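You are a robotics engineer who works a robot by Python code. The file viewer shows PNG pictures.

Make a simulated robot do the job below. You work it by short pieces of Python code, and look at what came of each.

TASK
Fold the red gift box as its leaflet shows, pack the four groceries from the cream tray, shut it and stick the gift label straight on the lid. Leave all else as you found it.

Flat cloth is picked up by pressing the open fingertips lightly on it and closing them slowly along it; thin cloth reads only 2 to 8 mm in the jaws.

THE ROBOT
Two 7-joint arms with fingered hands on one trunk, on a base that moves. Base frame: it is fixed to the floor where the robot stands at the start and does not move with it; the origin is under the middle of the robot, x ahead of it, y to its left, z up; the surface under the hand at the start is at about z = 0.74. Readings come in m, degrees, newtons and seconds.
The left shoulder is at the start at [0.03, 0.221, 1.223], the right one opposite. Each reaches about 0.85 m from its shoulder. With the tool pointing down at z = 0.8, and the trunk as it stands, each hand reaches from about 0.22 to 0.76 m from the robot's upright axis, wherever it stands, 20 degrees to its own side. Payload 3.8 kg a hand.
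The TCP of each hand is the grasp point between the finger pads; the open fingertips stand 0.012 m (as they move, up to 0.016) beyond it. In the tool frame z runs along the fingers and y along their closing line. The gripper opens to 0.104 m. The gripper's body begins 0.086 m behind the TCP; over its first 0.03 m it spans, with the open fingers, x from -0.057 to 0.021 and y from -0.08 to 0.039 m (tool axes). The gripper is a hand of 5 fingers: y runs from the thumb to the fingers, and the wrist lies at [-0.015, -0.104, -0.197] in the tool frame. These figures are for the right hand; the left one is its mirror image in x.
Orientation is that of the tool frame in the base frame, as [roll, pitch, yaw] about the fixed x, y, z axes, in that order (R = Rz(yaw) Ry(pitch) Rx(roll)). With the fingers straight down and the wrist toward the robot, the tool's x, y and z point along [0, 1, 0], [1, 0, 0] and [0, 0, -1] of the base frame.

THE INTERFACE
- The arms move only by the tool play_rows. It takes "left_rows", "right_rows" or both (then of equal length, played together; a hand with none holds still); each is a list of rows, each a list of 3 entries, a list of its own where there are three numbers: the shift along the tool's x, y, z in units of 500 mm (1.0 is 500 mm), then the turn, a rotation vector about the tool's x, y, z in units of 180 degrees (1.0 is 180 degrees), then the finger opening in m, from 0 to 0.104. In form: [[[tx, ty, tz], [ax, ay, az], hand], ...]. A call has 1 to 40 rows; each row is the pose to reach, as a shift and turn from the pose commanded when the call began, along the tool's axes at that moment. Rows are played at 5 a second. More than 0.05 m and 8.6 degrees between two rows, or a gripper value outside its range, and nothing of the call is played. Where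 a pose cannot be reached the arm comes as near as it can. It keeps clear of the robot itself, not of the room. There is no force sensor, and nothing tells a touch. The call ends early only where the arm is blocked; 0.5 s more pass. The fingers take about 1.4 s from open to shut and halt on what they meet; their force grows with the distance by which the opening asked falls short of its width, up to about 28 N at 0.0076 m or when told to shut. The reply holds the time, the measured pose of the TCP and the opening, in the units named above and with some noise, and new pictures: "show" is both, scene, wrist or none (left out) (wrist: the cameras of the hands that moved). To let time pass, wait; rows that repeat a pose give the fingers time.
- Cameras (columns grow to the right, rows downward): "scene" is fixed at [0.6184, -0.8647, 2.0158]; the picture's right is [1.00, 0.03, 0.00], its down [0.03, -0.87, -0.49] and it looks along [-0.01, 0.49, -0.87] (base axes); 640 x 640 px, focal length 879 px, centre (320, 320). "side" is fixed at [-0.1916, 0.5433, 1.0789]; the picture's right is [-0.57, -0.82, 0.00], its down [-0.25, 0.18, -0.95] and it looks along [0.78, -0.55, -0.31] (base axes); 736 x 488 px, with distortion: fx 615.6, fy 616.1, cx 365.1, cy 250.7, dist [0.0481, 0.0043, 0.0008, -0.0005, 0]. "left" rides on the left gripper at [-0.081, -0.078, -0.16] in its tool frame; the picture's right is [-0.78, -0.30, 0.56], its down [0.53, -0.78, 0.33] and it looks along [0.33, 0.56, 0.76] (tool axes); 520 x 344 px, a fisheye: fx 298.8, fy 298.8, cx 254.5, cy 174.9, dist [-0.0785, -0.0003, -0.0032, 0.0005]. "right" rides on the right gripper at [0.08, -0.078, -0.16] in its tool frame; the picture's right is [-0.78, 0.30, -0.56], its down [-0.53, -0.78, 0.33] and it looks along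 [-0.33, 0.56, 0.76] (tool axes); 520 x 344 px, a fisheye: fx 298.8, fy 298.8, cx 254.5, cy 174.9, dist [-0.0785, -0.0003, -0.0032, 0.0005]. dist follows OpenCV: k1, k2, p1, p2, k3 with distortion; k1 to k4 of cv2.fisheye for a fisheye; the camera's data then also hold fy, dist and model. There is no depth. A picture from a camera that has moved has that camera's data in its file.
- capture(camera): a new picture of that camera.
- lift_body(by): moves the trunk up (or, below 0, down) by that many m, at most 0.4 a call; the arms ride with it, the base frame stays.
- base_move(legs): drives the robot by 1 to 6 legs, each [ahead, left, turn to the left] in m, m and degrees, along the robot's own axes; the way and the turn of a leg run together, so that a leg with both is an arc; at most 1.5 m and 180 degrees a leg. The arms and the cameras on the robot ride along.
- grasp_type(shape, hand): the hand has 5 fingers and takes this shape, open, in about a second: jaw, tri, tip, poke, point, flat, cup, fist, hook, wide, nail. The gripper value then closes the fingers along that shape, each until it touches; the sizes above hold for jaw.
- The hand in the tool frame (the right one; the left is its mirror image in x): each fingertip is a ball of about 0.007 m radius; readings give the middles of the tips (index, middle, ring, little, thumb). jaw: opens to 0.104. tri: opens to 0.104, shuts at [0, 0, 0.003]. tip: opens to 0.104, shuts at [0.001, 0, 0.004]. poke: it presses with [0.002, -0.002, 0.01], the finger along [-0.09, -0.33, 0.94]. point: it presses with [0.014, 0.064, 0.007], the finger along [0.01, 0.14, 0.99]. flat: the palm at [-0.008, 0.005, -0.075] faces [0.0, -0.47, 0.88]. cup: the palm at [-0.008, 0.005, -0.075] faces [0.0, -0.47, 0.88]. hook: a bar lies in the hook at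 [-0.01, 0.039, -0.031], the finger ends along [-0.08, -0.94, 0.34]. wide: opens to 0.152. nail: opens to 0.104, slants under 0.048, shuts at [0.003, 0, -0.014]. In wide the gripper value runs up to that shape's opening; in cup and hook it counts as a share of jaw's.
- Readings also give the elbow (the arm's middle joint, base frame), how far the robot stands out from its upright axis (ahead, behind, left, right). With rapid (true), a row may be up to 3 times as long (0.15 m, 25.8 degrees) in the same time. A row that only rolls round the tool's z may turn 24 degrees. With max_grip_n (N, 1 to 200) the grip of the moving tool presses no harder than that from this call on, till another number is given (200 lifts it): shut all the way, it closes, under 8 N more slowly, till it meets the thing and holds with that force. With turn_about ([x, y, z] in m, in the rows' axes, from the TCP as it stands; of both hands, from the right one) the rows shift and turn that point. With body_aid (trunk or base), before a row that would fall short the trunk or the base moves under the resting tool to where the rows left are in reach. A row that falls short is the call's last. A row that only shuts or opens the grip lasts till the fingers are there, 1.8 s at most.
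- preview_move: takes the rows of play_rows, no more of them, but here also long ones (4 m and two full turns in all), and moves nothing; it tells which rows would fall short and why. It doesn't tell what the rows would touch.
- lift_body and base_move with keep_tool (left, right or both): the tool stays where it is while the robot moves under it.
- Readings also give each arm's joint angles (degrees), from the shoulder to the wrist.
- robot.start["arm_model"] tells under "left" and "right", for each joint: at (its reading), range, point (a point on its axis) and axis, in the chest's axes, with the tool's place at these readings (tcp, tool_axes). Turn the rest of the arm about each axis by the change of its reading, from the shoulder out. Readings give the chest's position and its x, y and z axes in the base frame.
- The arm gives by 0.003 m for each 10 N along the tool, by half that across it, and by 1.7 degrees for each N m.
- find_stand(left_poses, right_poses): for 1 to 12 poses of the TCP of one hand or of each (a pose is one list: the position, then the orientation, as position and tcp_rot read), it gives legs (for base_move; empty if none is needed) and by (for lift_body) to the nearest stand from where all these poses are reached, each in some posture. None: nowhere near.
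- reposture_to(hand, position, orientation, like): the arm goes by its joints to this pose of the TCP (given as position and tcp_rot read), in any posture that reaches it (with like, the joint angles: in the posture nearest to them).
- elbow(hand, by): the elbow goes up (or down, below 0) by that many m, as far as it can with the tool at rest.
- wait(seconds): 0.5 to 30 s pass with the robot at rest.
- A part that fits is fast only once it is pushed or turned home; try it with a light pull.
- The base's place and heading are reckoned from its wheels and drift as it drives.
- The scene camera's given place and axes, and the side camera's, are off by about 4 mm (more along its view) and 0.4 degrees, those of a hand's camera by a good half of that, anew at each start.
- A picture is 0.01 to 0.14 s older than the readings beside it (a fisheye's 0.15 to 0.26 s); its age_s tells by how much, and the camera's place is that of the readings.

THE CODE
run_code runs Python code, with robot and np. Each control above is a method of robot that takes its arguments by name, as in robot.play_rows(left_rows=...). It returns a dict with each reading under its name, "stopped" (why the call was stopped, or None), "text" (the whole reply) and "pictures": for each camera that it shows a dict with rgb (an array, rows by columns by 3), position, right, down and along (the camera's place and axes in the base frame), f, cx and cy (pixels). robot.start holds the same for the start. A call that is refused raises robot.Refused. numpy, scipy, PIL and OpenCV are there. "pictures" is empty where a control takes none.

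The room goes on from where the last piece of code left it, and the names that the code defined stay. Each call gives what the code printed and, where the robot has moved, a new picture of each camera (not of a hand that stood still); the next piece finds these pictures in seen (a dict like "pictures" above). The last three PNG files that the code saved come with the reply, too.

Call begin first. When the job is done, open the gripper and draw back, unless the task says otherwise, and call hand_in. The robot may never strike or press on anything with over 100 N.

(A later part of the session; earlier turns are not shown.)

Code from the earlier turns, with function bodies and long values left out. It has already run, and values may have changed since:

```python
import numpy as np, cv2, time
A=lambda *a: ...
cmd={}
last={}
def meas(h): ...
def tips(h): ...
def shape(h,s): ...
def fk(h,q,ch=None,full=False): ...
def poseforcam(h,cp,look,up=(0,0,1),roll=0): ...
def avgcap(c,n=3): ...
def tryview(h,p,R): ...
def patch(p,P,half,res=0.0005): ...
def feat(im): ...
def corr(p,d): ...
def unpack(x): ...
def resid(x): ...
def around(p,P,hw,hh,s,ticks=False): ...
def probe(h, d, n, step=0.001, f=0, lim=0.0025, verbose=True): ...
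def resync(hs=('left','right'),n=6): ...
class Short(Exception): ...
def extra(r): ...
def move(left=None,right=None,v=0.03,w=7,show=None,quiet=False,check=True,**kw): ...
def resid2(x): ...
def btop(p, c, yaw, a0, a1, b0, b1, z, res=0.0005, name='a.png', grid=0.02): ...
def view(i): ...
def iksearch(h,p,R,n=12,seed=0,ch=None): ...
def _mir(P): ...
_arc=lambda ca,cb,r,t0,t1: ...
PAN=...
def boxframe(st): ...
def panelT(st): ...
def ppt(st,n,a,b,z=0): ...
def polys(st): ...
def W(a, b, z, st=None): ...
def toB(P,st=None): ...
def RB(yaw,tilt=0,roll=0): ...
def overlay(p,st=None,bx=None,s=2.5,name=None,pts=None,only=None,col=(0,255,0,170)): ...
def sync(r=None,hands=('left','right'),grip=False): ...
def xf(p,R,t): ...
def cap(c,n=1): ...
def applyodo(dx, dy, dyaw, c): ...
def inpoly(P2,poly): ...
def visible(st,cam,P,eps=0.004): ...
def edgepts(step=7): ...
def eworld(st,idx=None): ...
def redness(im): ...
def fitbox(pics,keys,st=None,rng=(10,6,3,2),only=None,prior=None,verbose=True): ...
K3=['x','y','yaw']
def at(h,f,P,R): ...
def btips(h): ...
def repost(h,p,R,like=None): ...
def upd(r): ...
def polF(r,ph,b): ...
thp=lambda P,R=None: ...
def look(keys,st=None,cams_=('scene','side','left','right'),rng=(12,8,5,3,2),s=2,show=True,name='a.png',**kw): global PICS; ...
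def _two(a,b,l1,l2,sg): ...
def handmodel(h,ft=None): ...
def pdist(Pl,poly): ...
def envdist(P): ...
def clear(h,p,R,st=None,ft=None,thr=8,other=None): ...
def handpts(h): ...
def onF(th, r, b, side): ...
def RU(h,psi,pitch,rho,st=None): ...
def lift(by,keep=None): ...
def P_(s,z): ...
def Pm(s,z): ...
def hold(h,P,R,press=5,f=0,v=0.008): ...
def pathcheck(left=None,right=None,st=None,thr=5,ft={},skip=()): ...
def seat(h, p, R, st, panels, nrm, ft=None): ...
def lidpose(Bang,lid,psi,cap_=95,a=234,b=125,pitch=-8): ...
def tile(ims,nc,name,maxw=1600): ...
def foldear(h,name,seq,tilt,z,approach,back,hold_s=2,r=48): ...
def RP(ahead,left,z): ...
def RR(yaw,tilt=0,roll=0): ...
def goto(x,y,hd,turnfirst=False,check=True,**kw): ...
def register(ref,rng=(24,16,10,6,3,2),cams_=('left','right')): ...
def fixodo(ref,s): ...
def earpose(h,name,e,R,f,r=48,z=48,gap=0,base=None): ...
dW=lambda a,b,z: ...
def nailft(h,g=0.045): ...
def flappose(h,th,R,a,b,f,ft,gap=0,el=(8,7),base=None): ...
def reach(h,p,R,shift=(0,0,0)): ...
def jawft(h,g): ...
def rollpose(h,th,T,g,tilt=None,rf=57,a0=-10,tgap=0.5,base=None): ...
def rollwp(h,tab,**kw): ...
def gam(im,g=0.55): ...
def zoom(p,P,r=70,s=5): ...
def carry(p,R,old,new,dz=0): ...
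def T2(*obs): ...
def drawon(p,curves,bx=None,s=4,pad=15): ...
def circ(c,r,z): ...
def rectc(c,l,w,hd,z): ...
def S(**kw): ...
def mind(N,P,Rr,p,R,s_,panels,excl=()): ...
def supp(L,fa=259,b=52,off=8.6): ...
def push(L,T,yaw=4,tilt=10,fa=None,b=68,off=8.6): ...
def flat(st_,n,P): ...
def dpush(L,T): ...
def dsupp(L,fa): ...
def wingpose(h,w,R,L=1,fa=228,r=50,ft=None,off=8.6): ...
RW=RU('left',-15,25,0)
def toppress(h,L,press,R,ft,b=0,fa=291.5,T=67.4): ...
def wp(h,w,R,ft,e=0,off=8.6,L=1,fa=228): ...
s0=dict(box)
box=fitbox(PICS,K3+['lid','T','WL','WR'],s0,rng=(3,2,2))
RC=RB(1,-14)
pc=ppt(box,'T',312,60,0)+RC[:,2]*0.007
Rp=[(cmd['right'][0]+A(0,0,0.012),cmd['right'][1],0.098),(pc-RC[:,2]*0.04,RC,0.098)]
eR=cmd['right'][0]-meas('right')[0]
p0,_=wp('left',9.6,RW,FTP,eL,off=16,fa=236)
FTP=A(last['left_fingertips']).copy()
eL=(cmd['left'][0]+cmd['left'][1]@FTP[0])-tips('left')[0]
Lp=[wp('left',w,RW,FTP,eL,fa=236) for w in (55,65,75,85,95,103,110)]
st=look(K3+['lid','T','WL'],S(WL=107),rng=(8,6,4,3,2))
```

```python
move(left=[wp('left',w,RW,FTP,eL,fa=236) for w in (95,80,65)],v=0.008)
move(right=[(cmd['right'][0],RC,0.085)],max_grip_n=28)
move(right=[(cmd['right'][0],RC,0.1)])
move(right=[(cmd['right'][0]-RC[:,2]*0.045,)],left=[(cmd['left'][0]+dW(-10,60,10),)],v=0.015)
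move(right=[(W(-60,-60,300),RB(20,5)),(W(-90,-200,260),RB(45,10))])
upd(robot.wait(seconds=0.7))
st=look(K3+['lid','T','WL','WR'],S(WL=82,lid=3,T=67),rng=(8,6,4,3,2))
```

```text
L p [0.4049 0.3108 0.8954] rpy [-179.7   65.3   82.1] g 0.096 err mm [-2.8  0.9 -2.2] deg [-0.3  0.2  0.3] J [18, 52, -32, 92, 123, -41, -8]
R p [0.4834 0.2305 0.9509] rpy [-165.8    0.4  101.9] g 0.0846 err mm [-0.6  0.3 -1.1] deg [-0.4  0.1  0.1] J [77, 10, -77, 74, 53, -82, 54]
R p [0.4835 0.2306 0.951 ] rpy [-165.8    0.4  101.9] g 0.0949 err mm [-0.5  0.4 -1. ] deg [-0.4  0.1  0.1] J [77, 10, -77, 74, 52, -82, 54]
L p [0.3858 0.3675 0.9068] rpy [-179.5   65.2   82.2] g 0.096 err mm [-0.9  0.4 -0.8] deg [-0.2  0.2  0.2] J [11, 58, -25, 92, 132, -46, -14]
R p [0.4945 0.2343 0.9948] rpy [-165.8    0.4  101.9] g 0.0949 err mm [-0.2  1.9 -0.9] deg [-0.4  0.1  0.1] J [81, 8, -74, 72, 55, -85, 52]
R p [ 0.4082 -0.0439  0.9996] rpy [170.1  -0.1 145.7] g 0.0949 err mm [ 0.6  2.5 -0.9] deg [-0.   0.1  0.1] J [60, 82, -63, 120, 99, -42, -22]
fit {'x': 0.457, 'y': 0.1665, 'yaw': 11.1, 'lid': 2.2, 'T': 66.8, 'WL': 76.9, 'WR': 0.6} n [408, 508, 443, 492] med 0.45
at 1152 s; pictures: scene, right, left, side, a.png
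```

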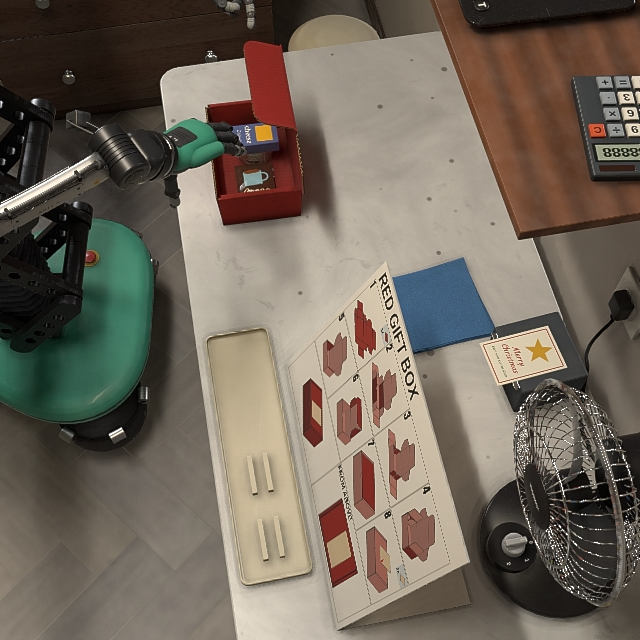

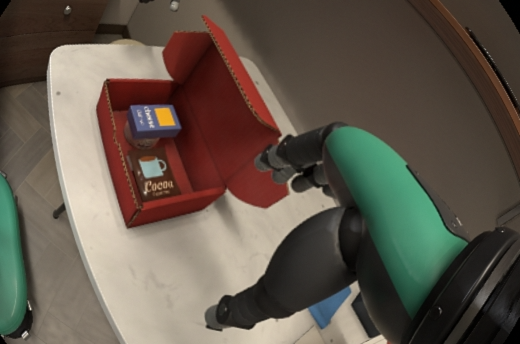

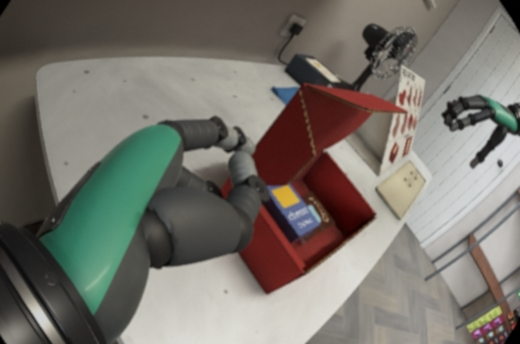

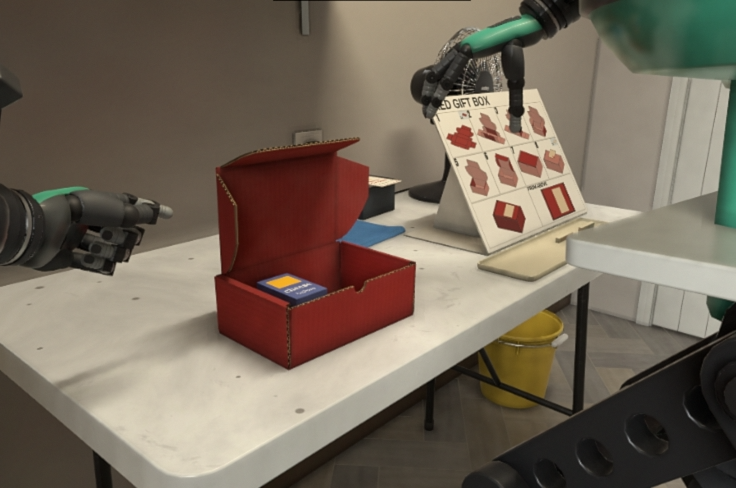

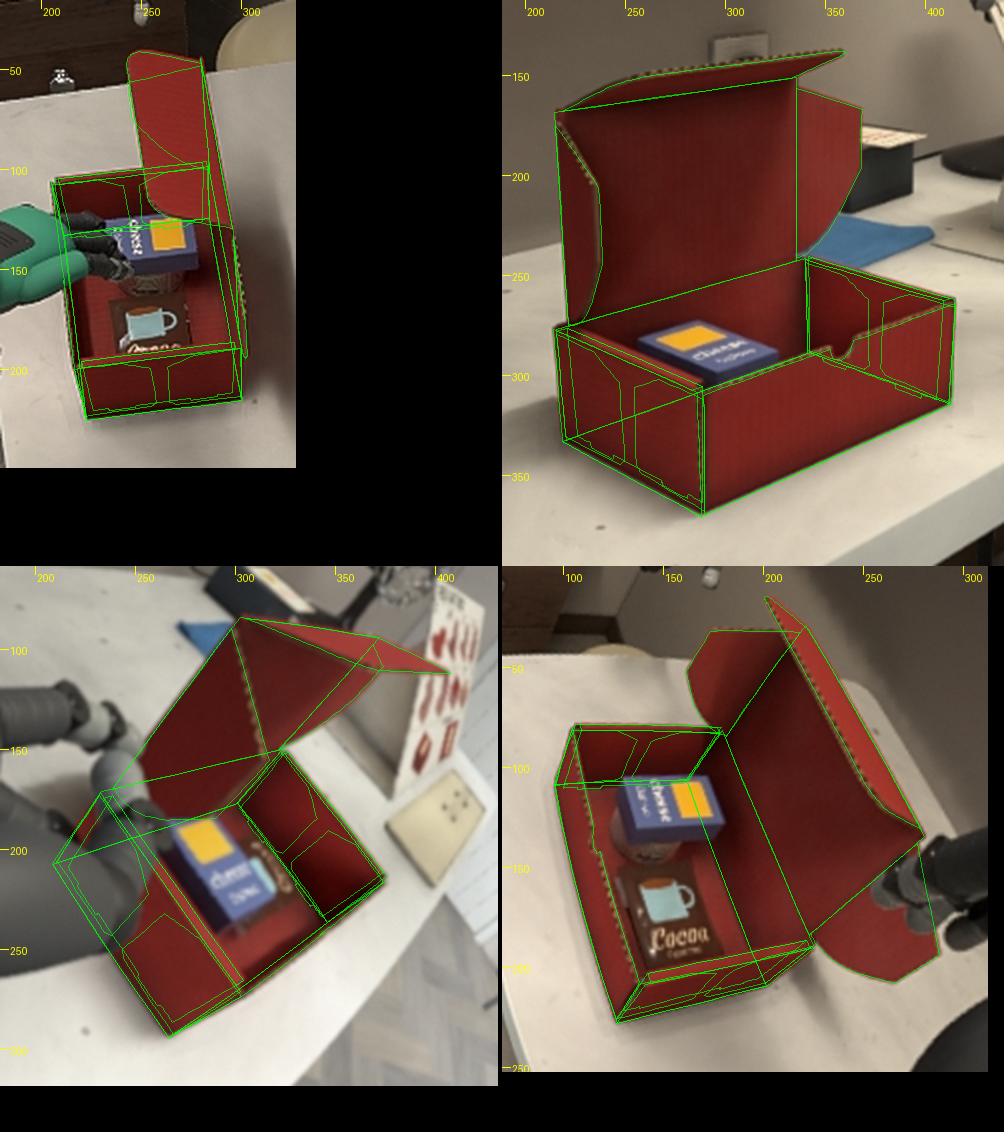

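```python
box=dict(st)
move(left=[(cmd['left'][0]+dW(-30,30,50),),(W(-90,200,260),RB(-45,10))])
shape('left','jaw'); shape('right','point')
move(right=[(cmd['right'][0]+A(0,0,0.002),)],quiet=True)
FTQ=A(last['right_fingertips']).copy(); print(np.round(FTQ,4))
for tilt in (-18,-22):
  for yaw in (-1,-5):
    R=RB(yaw,tilt); p=ppt(box,'T',312,-60,0)+R[:,2]*0.007
    print(tilt,yaw,reach('left',p,R))
for psi,pitch in [(-15,25),(-10,30),(-5,30)]:
    R=RU('right',psi,pitch,0)
    for w,off in [(0,16),(50,8.6),(112,8.6)]:
        p,_=wp('right',w,R,FTQ,off=off,fa=236); print(psi,pitch,w,np.round(p+R@A(-0.015,-0.104,-0.197),3),reach('right',p,R),clear('right',p,R,S(WR=w),FTQ,thr=30))
```

```text
L p [0.3302 0.3467 0.9992] rpy [170.    0.1  56. ] g 0.096 err mm [ 0.1  1.2 -1.3] deg [-0.1  0.1 -0.1] J [9, 83, -14, 139, 66, -44, 17]
[[ 0.0144  0.0627  0.0013]
 [-0.0095 -0.0065 -0.0572]
 [-0.0246 -0.0093 -0.0629]
 [-0.0368 -0.0102 -0.0666]
 [ 0.0186  0.031  -0.0273]]
-18 -1 ([64, -4, -51, 64, 28, -96, 53], 0.0)
-18 -5 ([65, -3, -52, 65, 30, -95, 49], 0.0)
-22 -1 ([67, -5, -51, 59, 32, -97, 51], 0.0)
-22 -5 ([67, -4, -51, 59, 33, -96, 47], 0.0)
-15 25 0 [ 0.507 -0.211  0.966] ([54, 40, -61, 48, 143, -63, -27], 0.0001) WR:index2+9,indextip+9,thtip+12
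-15 25 50 [ 0.456 -0.206  0.966] ([47, 51, -62, 69, 147, -54, -26], 0.0) WR:indextip+1,index2+12,thtip+19
-15 25 112 [ 0.435 -0.161  0.966] ([45, 51, -63, 78, 144, -46, -22], 0.0002) WR:indextip-1,index2+12
-10 30 0 [ 0.483 -0.199  0.982] ([51, 46, -61, 63, 139, -51, -22], 0.0) WR:index2+8,indextip+9,thtip+10
-10 30 50 [ 0.433 -0.194  0.982] ([46, 56, -63, 80, 142, -42, -21], 0.0001) WR:indextip+1,index2+11,thtip+17
-10 30 112 [ 0.411 -0.149  0.982] ([43, 56, -63, 88, 137, -35, -15], 0.0) WR:indextip-1,index2+12
-5 30 0 [ 0.463 -0.191  0.982] ([48, 50, -61, 71, 139, -42, -18], 0.0) WR:index2+6,indextip+7,thtip+9
-5 30 50 [ 0.413 -0.185  0.982] ([43, 59, -62, 86, 142, -34, -18], 0.0) WR:indextip+1,index2+10,thtip+16
-5 30 112 [ 0.391 -0.141  0.982] ([41, 58, -63, 93, 134, -27, -11], 0.0) WR:indextip-1,index2+12
at 1159 s; pictures: scene, left, side
```

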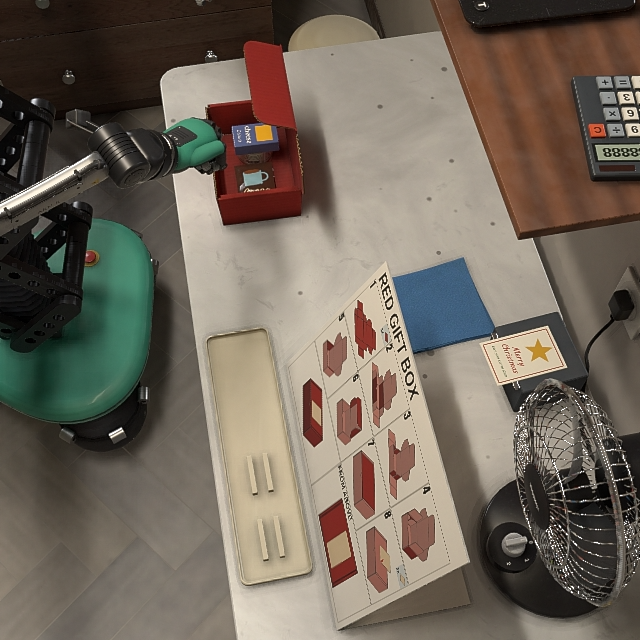

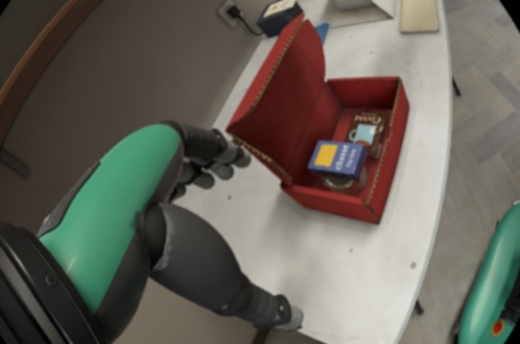

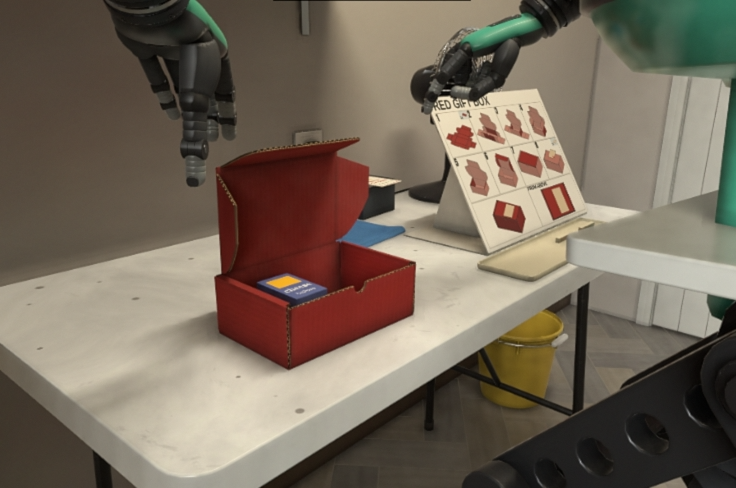

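```python
RWr=RU('right',-10,30,0)
p0,_=wp('right',0.6,RWr,FTQ,off=18,fa=236)
Rp=[(p0+dW(-60,-80,40),RU('right',5,35,0)),(p0+dW(0,-40,0),RWr),(p0,RWr)]
pathcheck(right=Rp,ft={'right':FTQ},thr=14)
move(right=Rp[:2]); move(right=Rp[2:],v=0.012)
FTQ=A(last['right_fingertips']).copy()
eQ=(cmd['right'][0]+cmd['right'][1]@FTQ[0])-tips('right')[0]; print(eQ,flat(box,'WR',tips('right')[0]))
RC=RB(-1,-17)
pc=ppt(box,'T',311,-58,0)+RC[:,2]*0.007
Lp=[(W(-60,150,320),RB(-25,0),0.098),(pc-RC[:,2]*0.055+dW(0,60,0),RB(-8,-12),0.098),(pc-RC[:,2]*0.04,RC,0.098)]
pathcheck(left=Lp+[(pc,RC,0.098)],ft={'left':jawft('left',0.098)},thr=10)
move(left=Lp)
eL=cmd['left'][0]-meas('left')[0]; print(eL)
move(left=[(pc+eL,RC)],v=0.008)
print(flat(box,'T',tips('left')))
move(left=[(cmd['left'][0],RC,0.08)],max_grip_n=22)
move(left=[(cmd['left'][0],RC,0.055)])
move(left=[(cmd['left'][0]+dW(3,0,-3),)],v=0.004)
upd(robot.wait(seconds=0.5))
st=look(K3+['lid','T'],box,rng=(6,4,3,2))
print(flat(st,'T',tips('left')))
```

```text
check right {'WR': (9, 'thtip+9,index2+10,indextip+11', '34/34')}
R p [ 0.5251 -0.0346  0.8972] rpy [179.9 -60.  111.3] g 0.096 err mm [-0.4  0.2  0.5] deg [ 0.  -0.   0.2] J [54, 47, -64, 55, 144, -56, -26]
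R p [0.519  0.0049 0.8961] rpy [-179.7  -60.   110.7] g 0.096 err mm [ 1.2  0.4 -0.6] deg [-0.1  0.1 -0.1] J [53, 47, -64, 63, 142, -50, -22]
[-0.0013 -0.0003  0.0008] [ 234.8 -151.4  -21.3]
check left {}
L p [0.5132 0.1196 0.9948] rpy [-163.    -0.1  100.1] g 0.0956 err mm [-2.3  0.9 -0.1] deg [0.1 0.  0. ] J [72, -1, -57, 64, 37, -96, 55]
[ 0.0023 -0.0009  0.0001]
L p [0.5045 0.1173 0.9566] rpy [-163.1    0.1  100.1] g 0.0956 err mm [-1.7  1.5 -0.1] deg [-0.1 -0.1  0. ] J [68, 0, -58, 66, 35, -94, 57]
[[253.6 -63.6   5. ]
 [252.3 -47.3   5.5]
 [252.8 -31.5   1.6]
 [256.3 -15.  -14.8]
 [366.1 -56.2  14. ]]
L p [0.5047 0.1171 0.9563] rpy [-163.1    0.2  100.2] g 0.0797 err mm [-1.5  1.3 -0.4] deg [-0.2 -0.1  0.1] J [68, 0, -58, 66, 35, -94, 57]
L p [0.5074 0.1169 0.9577] rpy [-163.5    0.1  100. ] g 0.0597 err mm [1.2 1.1 1. ] deg [-0.  -0.5 -0.1] J [68, 0, -58, 66, 35, -94, 57]
L p [0.5104 0.1187 0.9559] rpy [-163.6    0.   100.1] g 0.0596 err mm [1.2 2.3 2.2] deg [ 0.1 -0.6  0. ] J [68, 0, -58, 65, 35, -93, 56]
fit {'x': 0.4593, 'y': 0.1659, 'yaw': 10.9, 'lid': 1.5, 'T': 61.7} n [302, 499, 275, 390] med 0.46
[[267.6 -62.5   5.2]
 [266.8 -44.4   4.9]
 [268.3 -28.2   2.2]
 [275.  -13.8 -10.1]
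 [340.3 -55.6  18.7]]
at 1175 s; pictures: scene, right, left, side, a.png
```

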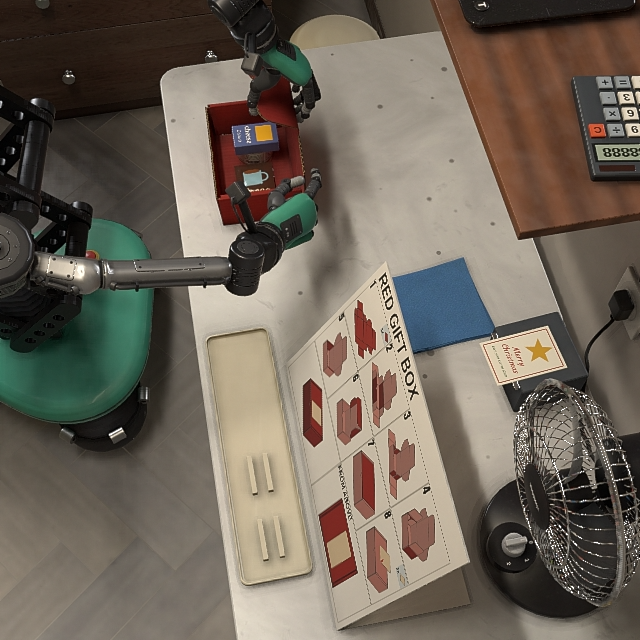

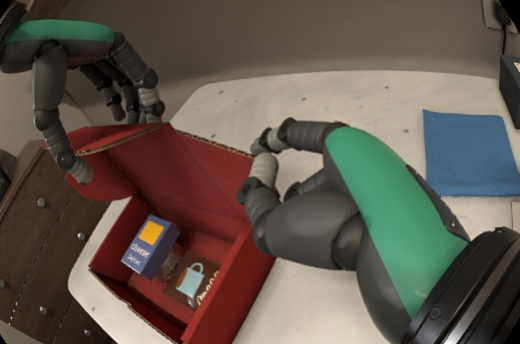

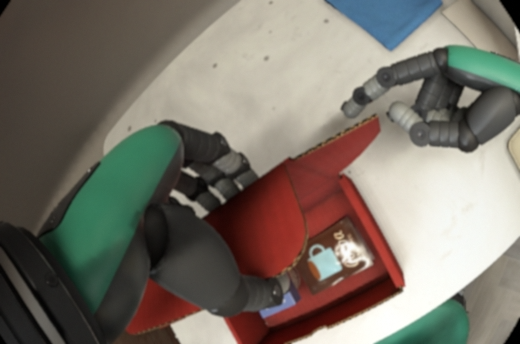

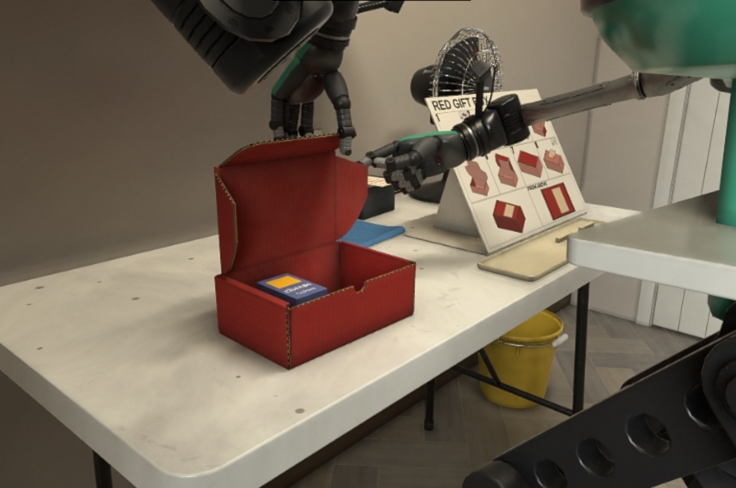

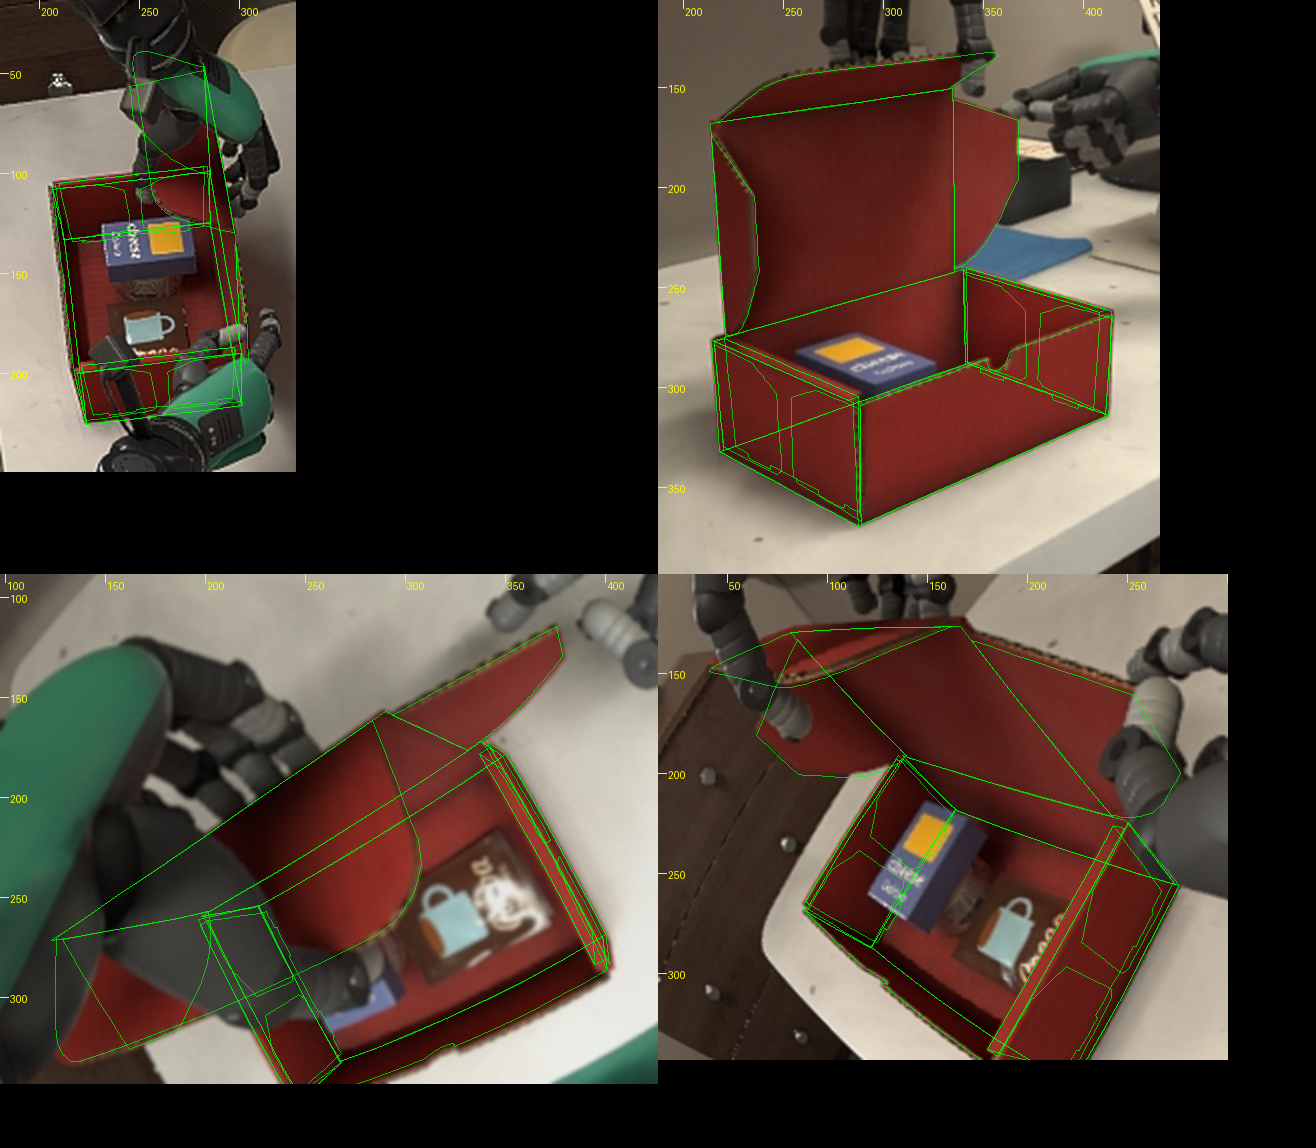

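```python
box.update({k:st[k] for k in ['lid','T']}); box['x']=0.458
move(right=[wp('right',w,RWr,FTQ,eQ,fa=236) for w in (0,9,18,27,36,45,52)],v=0.0025)
upd(robot.wait(seconds=0.5))
st=look(K3+['lid','T','WR'],S(WR=48),rng=(8,6,4,3,2))
print(flat(st,'WR',tips('right')[0]),flat(st,'T',tips('left')))
```

```text
R p [0.4641 0.0116 0.8962] rpy [-179.9  -60.   110.7] g 0.096 err mm [ 0.3  0.9 -1.4] deg [-0.   0.  -0.3] J [45, 56, -63, 80, 142, -42, -20]
fit {'x': 0.4591, 'y': 0.1656, 'yaw': 10.8, 'lid': 1.6, 'T': 61.9, 'WR': 50.1} n [305, 495, 248, 399] med 0.47
[ 236.4 -147.7   -7.3] [[268.6 -62.    5.8]
 [268.7 -46.    5.8]
 [269.3 -28.7   2.2]
 [274.8 -13.7 -10. ]
 [341.1 -54.5  19. ]]
at 1181 s; pictures: scene, right, side, a.png
```

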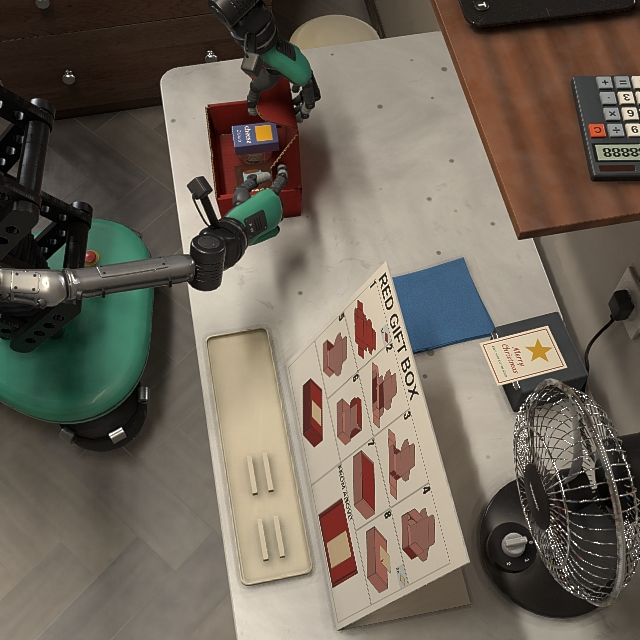

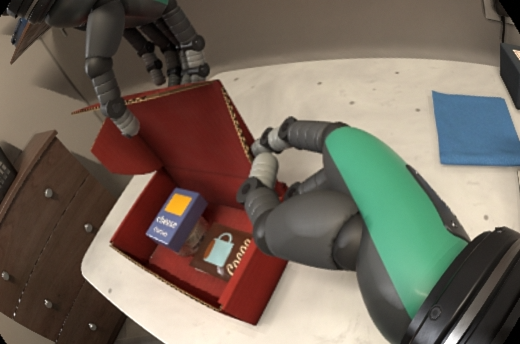

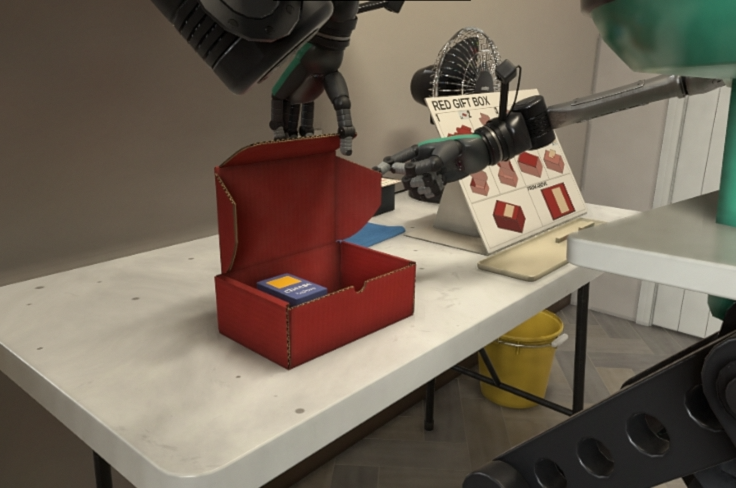

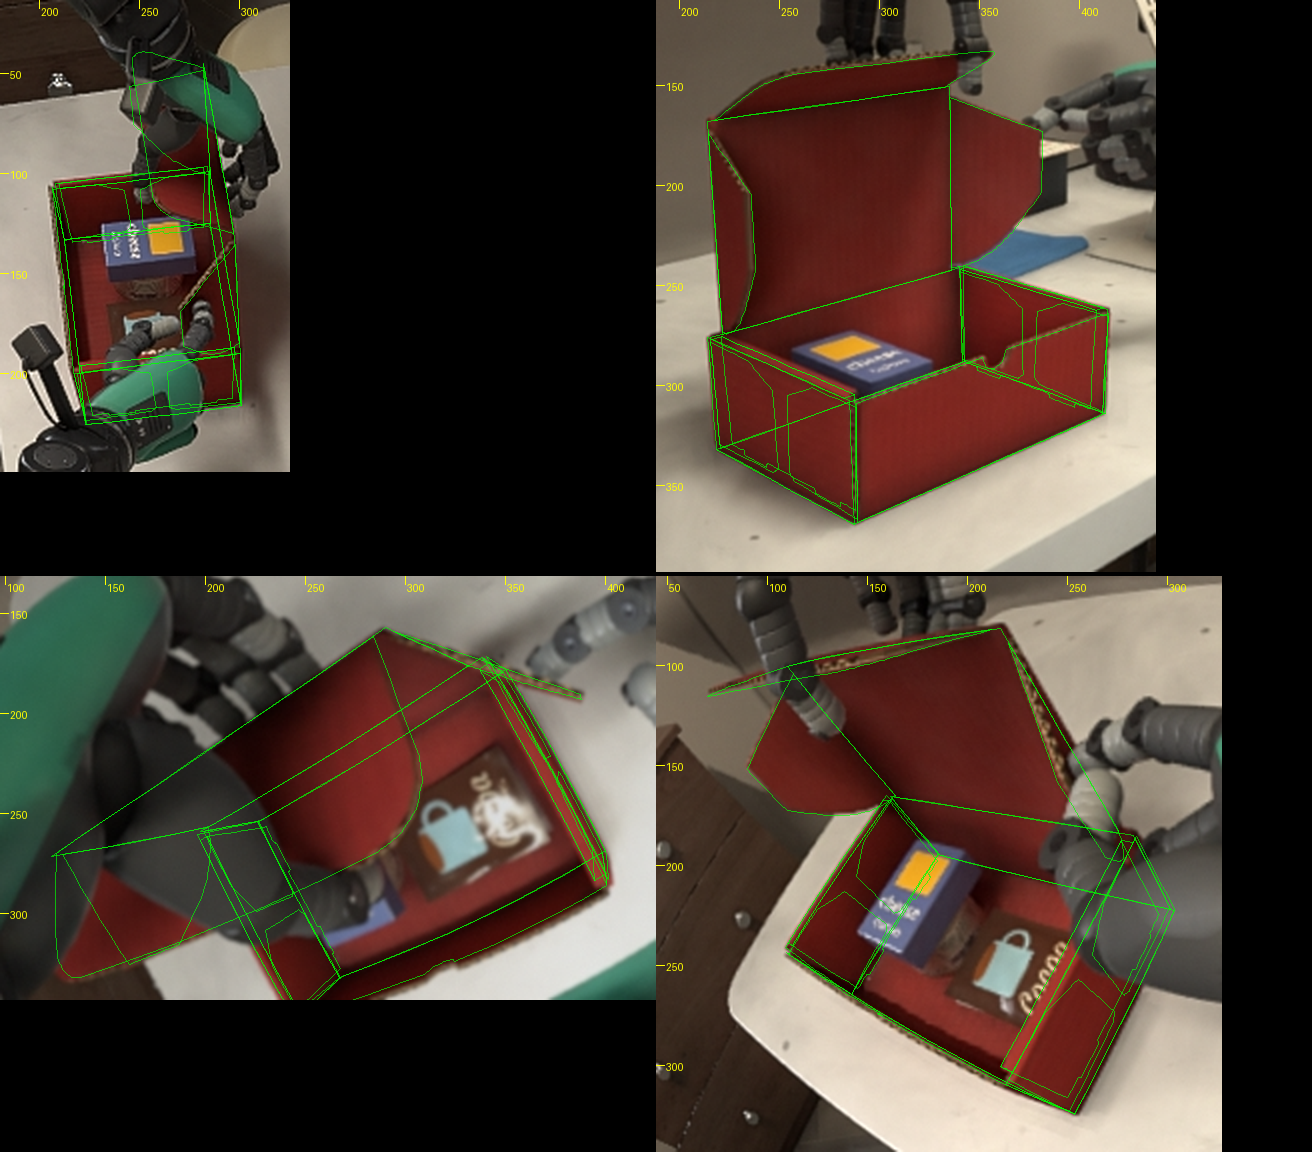

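```python
move(right=[wp('right',w,RWr,FTQ,eQ,fa=236) for w in (62,72,82,92,102,111)],v=0.0025)
upd(robot.wait(seconds=0.5))
st=look(K3+['lid','T','WR'],S(WR=111),rng=(8,6,4,3,2))
print(flat(st,'WR',tips('right')[0]),flat(st,'T',tips('left')))
```

```text
R p [0.445  0.0543 0.8968] rpy [-179.9  -60.   110.7] g 0.096 err mm [ 0.9  1.1 -0.9] deg [-0.   0.  -0.3] J [45, 56, -64, 88, 138, -34, -16]
fit {'x': 0.4594, 'y': 0.166, 'yaw': 10.7, 'lid': 1.6, 'T': 61.6, 'WR': 114.4} n [277, 507, 232, 370] med 0.48
[ 236.3 -142.5  -11.3] [[268.5 -62.2   5.5]
 [266.6 -45.8   5.3]
 [269.3 -28.9   1.9]
 [274.8 -14.  -10.2]
 [341.  -56.   17.9]]
at 1187 s; pictures: scene, right, side, a.png
```

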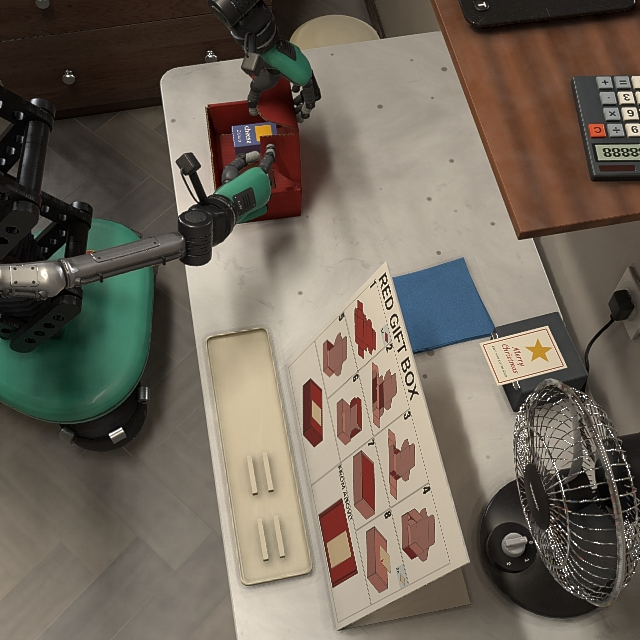

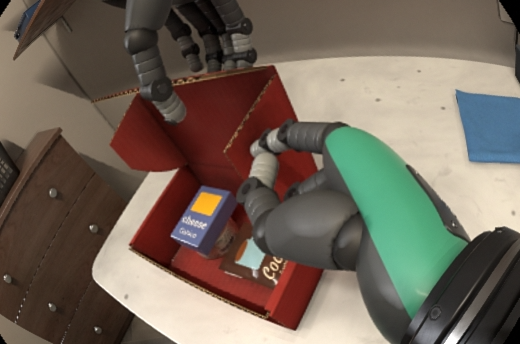

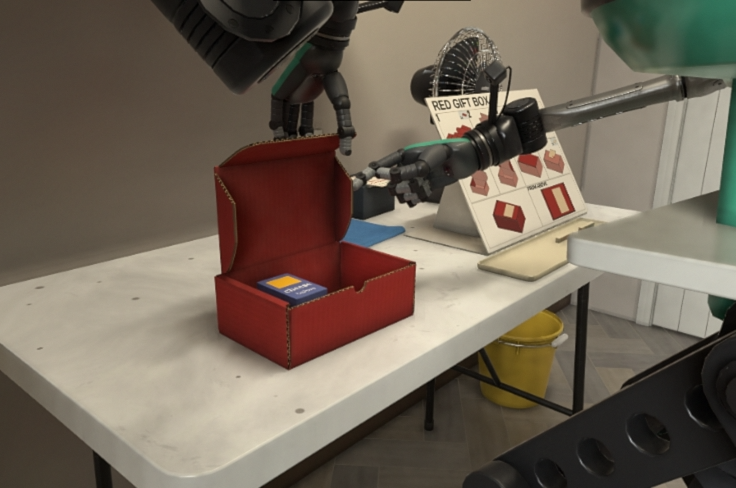

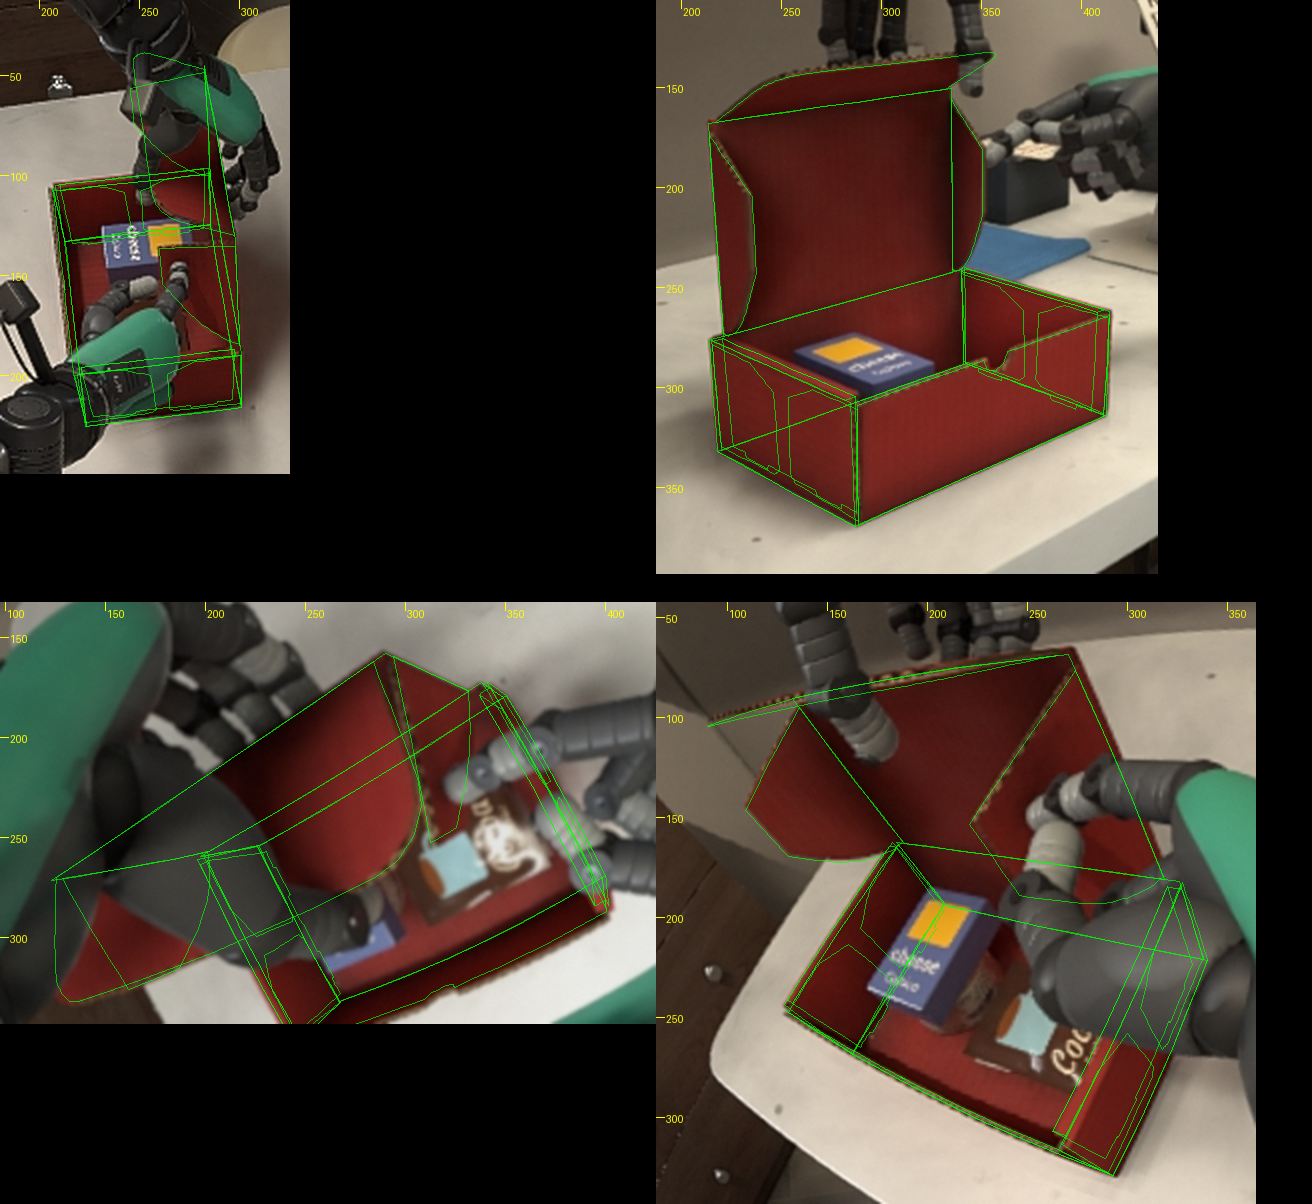

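```python
move(right=[wp('right',w,RWr,FTQ,eQ,fa=236) for w in (95,80,65)],v=0.008)
move(left=[(cmd['left'][0],RC,0.08)],max_grip_n=28)
move(left=[(cmd['left'][0],RC,0.1)])
move(left=[(cmd['left'][0]-RC[:,2]*0.045,)],right=[(cmd['right'][0]+dW(-10,-50,10),)],v=0.015)
move(left=[(W(-30,60,310),RB(-15,0)),(W(-80,200,240),RB(-45,10))],right=[(cmd['right'][0]+dW(-40,-20,40),),(W(-90,-200,240),RB(45,10))])
shape('right','jaw')
upd(robot.wait(seconds=0.7))
st=look(K3+['lid','T','WL','WR'],S(WL=77,WR=77,lid=2,T=66),rng=(8,6,4,3,2))
```

```text
R p [0.4553 0.02   0.8973] rpy [-179.8  -60.   110.8] g 0.0 err mm [-0.3  1.7 -0.4] deg [-0.   0.1 -0.1] J [45, 57, -63, 83, 142, -40, -20]
L p [0.5079 0.1174 0.9533] rpy [-162.9    0.1  100.1] g 0.0775 err mm [-1.3  1.  -0.4] deg [-0.1  0.1  0. ] J [68, 0, -58, 64, 35, -93, 56]
L p [0.508  0.1173 0.9533] rpy [-162.9    0.   100.1] g 0.096 err mm [-1.2  0.9 -0.4] deg [-0.   0.1  0. ] J [68, 0, -58, 64, 35, -93, 56]
L p [0.519  0.1205 0.9976] rpy [-162.9    0.1  100.1] g 0.0959 err mm [-3.1  1.8  0.9] deg [-0.1  0.1  0. ] J [73, -2, -56, 61, 36, -96, 54]
R p [ 0.4557 -0.0296  0.9066] rpy [-179.8  -60.   110.8] g 0.0 err mm [ 0.3  3.1 -1.1] deg [-0.   0.1 -0.1] J [43, 61, -59, 81, 145, -46, -23]
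L p [0.3387 0.3503 0.9802] rpy [169.7   0.   56.1] g 0.0959 err mm [-2.3  2.9 -0.3] deg [-0.2 -0.2  0. ] J [41, 85, -50, 136, 64, -38, 20]
R p [ 0.4099 -0.046   0.9801] rpy [170.4   0.1 146.1] g 0.0 err mm [ 1.7  1.1 -0.4] deg [-0.4  0.1  0. ] J [52, 80, -56, 119, 97, -42, -23]
fit {'x': 0.4573, 'y': 0.1662, 'yaw': 11.1, 'lid': 2.1, 'T': 64.9, 'WL': 76.7, 'WR': 76.2} n [392, 526, 431, 505] med 0.32
at 1198 s; pictures: scene, right, left, side, a.png
```

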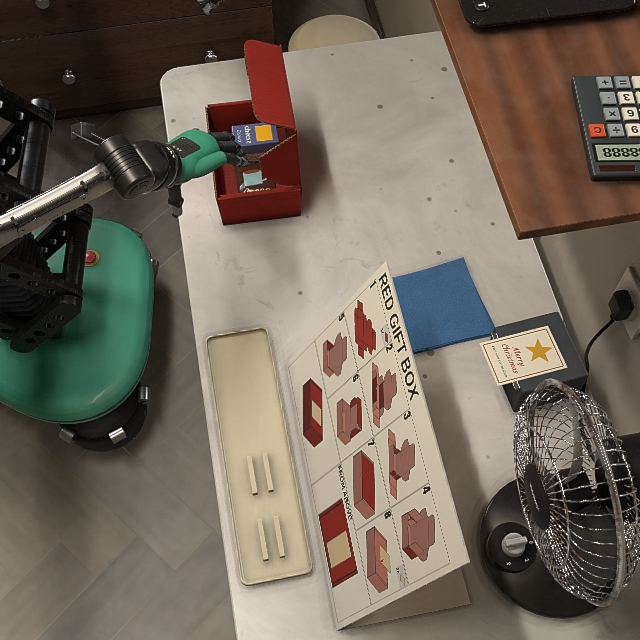

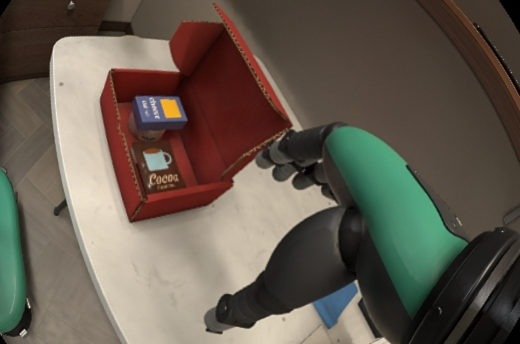

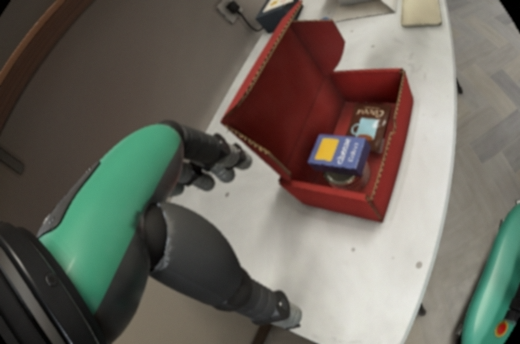

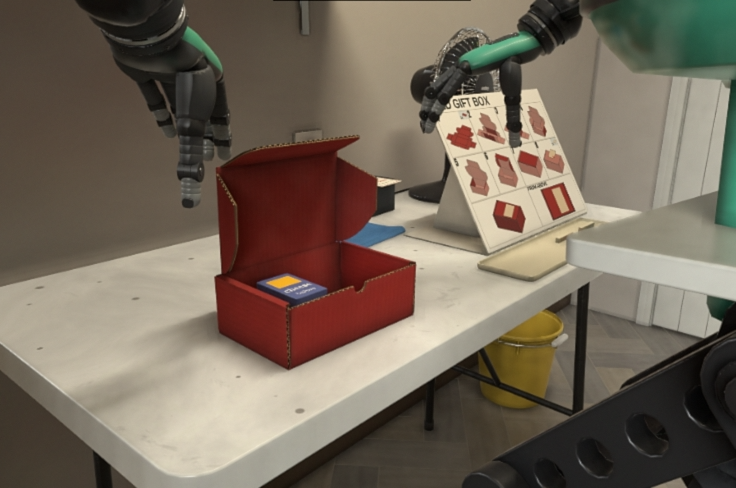

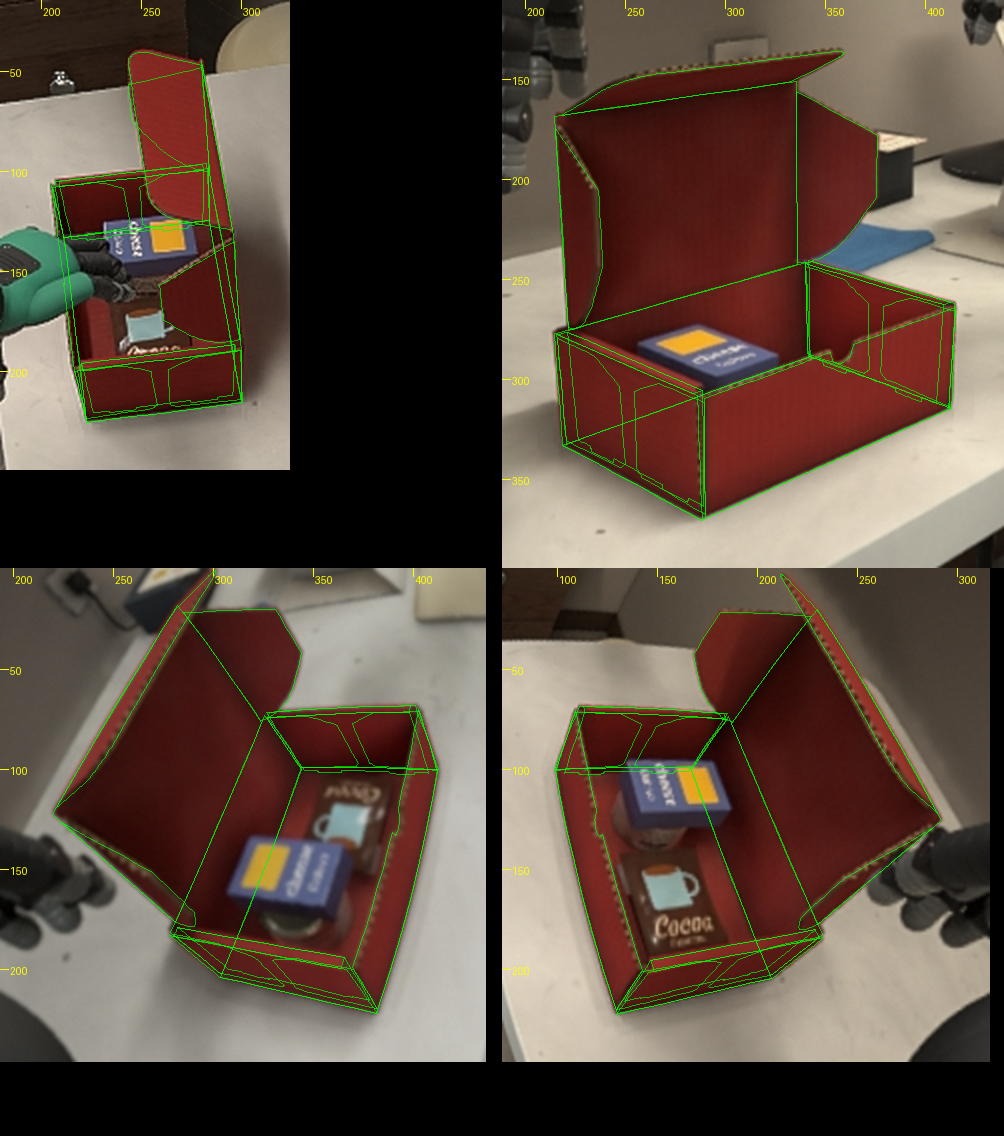

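```python
box=dict(st)
GL=0.05; RLd=RB(-30,0); FTL=jawft('left',GL)
def lidpush(L,s,off=9.6,b=8,R=None,e=0):
    R=RLd if R is None else R
    return ppt(S(lid=L),'lid',144+s,b,-off)-R@FTL[4]+e,R
for L,s in [(2,124),(15,119),(30,108),(45,85),(56,62),(62,60),(75,70),(91,90)]:
    p,R=lidpush(L,s); print(L,s,np.round(toB(p+R@FTL[4])),reach('left',p,R),clear('left',p,R,S(lid=L),FTL,thr=12))
RT=RB(25,30)
def tuckpush(L,T,r=50,off=8.6,b=0,e=0):
    return ppt(S(lid=L,T=T),'T',278.5+r,b,-off)-RT@FTQ[0]+e,RT
for L,T in [(56,65),(57,85),(60,105),(64,104)]:
    p,R=tuckpush(L,T); s_=S(lid=L,T=T)
    print(L,T,np.round(toB(p+R@FTQ[0])),'tip',np.round(toB(ppt(s_,'T',347.5,0,-1.6)),1),reach('right',p,R),clear('right',p,R,s_,FTQ,thr=15,other=lidpush(L,60)))
print(PAN['F'][2]); print(np.round(toB(ppt(box,'F',min(A(PAN['F'][2])[:,0]),50,1.6)),1))
```

```text
2 124 [ 79.   8. 200.] ([64, 16, -60, 74, 41, -67, 27], 0.0) lid:thtip-6,th2-2 | T:thtip-6,th2-3
15 119 [ 52.   8. 194.] ([62, 18, -60, 82, 38, -69, 31], 0.0001) lid:th2-4,thtip-4 | T:th2-4,thtip-4
30 108 [ 27.   8. 175.] ([58, 20, -61, 87, 35, -69, 34], 0.0) lid:th2-1,thtip+0 | T:th2+0,thtip+1
45 85 [ 19.   8. 144.] ([55, 20, -62, 87, 32, -67, 35], 0.0) lid:thtip+0,th2+4
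56 62 [ 26.   8. 120.] ([53, 19, -63, 83, 31, -63, 34], 0.0) lid:thtip+0,th2+8
62 60 [ 23.   8. 114.] ([53, 19, -63, 83, 31, -63, 34], 0.0) lid:thtip+0,th2+10
75 70 [  7.   8. 105.] ([50, 20, -63, 86, 29, -63, 36], 0.0) lid:thtip+0
91 90 [-19.   8.  86.] ([47, 22, -64, 90, 25, -63, 39], 0.0) lid:indextip+0,middletip+0,thtip+0
56 65 [-87.  -0. 136.] tip [-99.5  -0.  120.7] ([1, 51, -46, 127, -21, -29, 57], 0.0001) T:indextip+0,index2+14
57 85 [-78.  -0. 118.] tip [-85.   -0.   99.2] ([-1, 47, -44, 122, -20, -26, 53], 0.0001) T:indextip+0,index2+14
60 105 [-66.  -0. 100.] tip [-64.8  -0.   79.9] ([-1, 43, -42, 117, -17, -23, 48], 0.0) T:indextip+0,index2+12
64 104 [-68.  -0.  91.] tip [-65.9  -0.   70.8] ([-3, 41, -41, 116, -18, -21, 47], 0.0001) F:indextip+10 | T:indextip+0,index2+11
[(-69.5, -106), (-143.5, -106), (np.float64(-143.5), np.float64(-10.0)), (np.float64(-136.42893218813452), np.float64(-7.071067811865475)), (np.float64(-133.5), np.float64(0.0)), (np.float64(-136.42893218813452), np.float64(7.071067811865475)), (np.float64(-143.5), np.float64(10.0)), (-143.5, 106), (-69.5, 106)]
[-71.1  50.   75.6]
at 1198 s; pictures: none, as the robot has not moved
```

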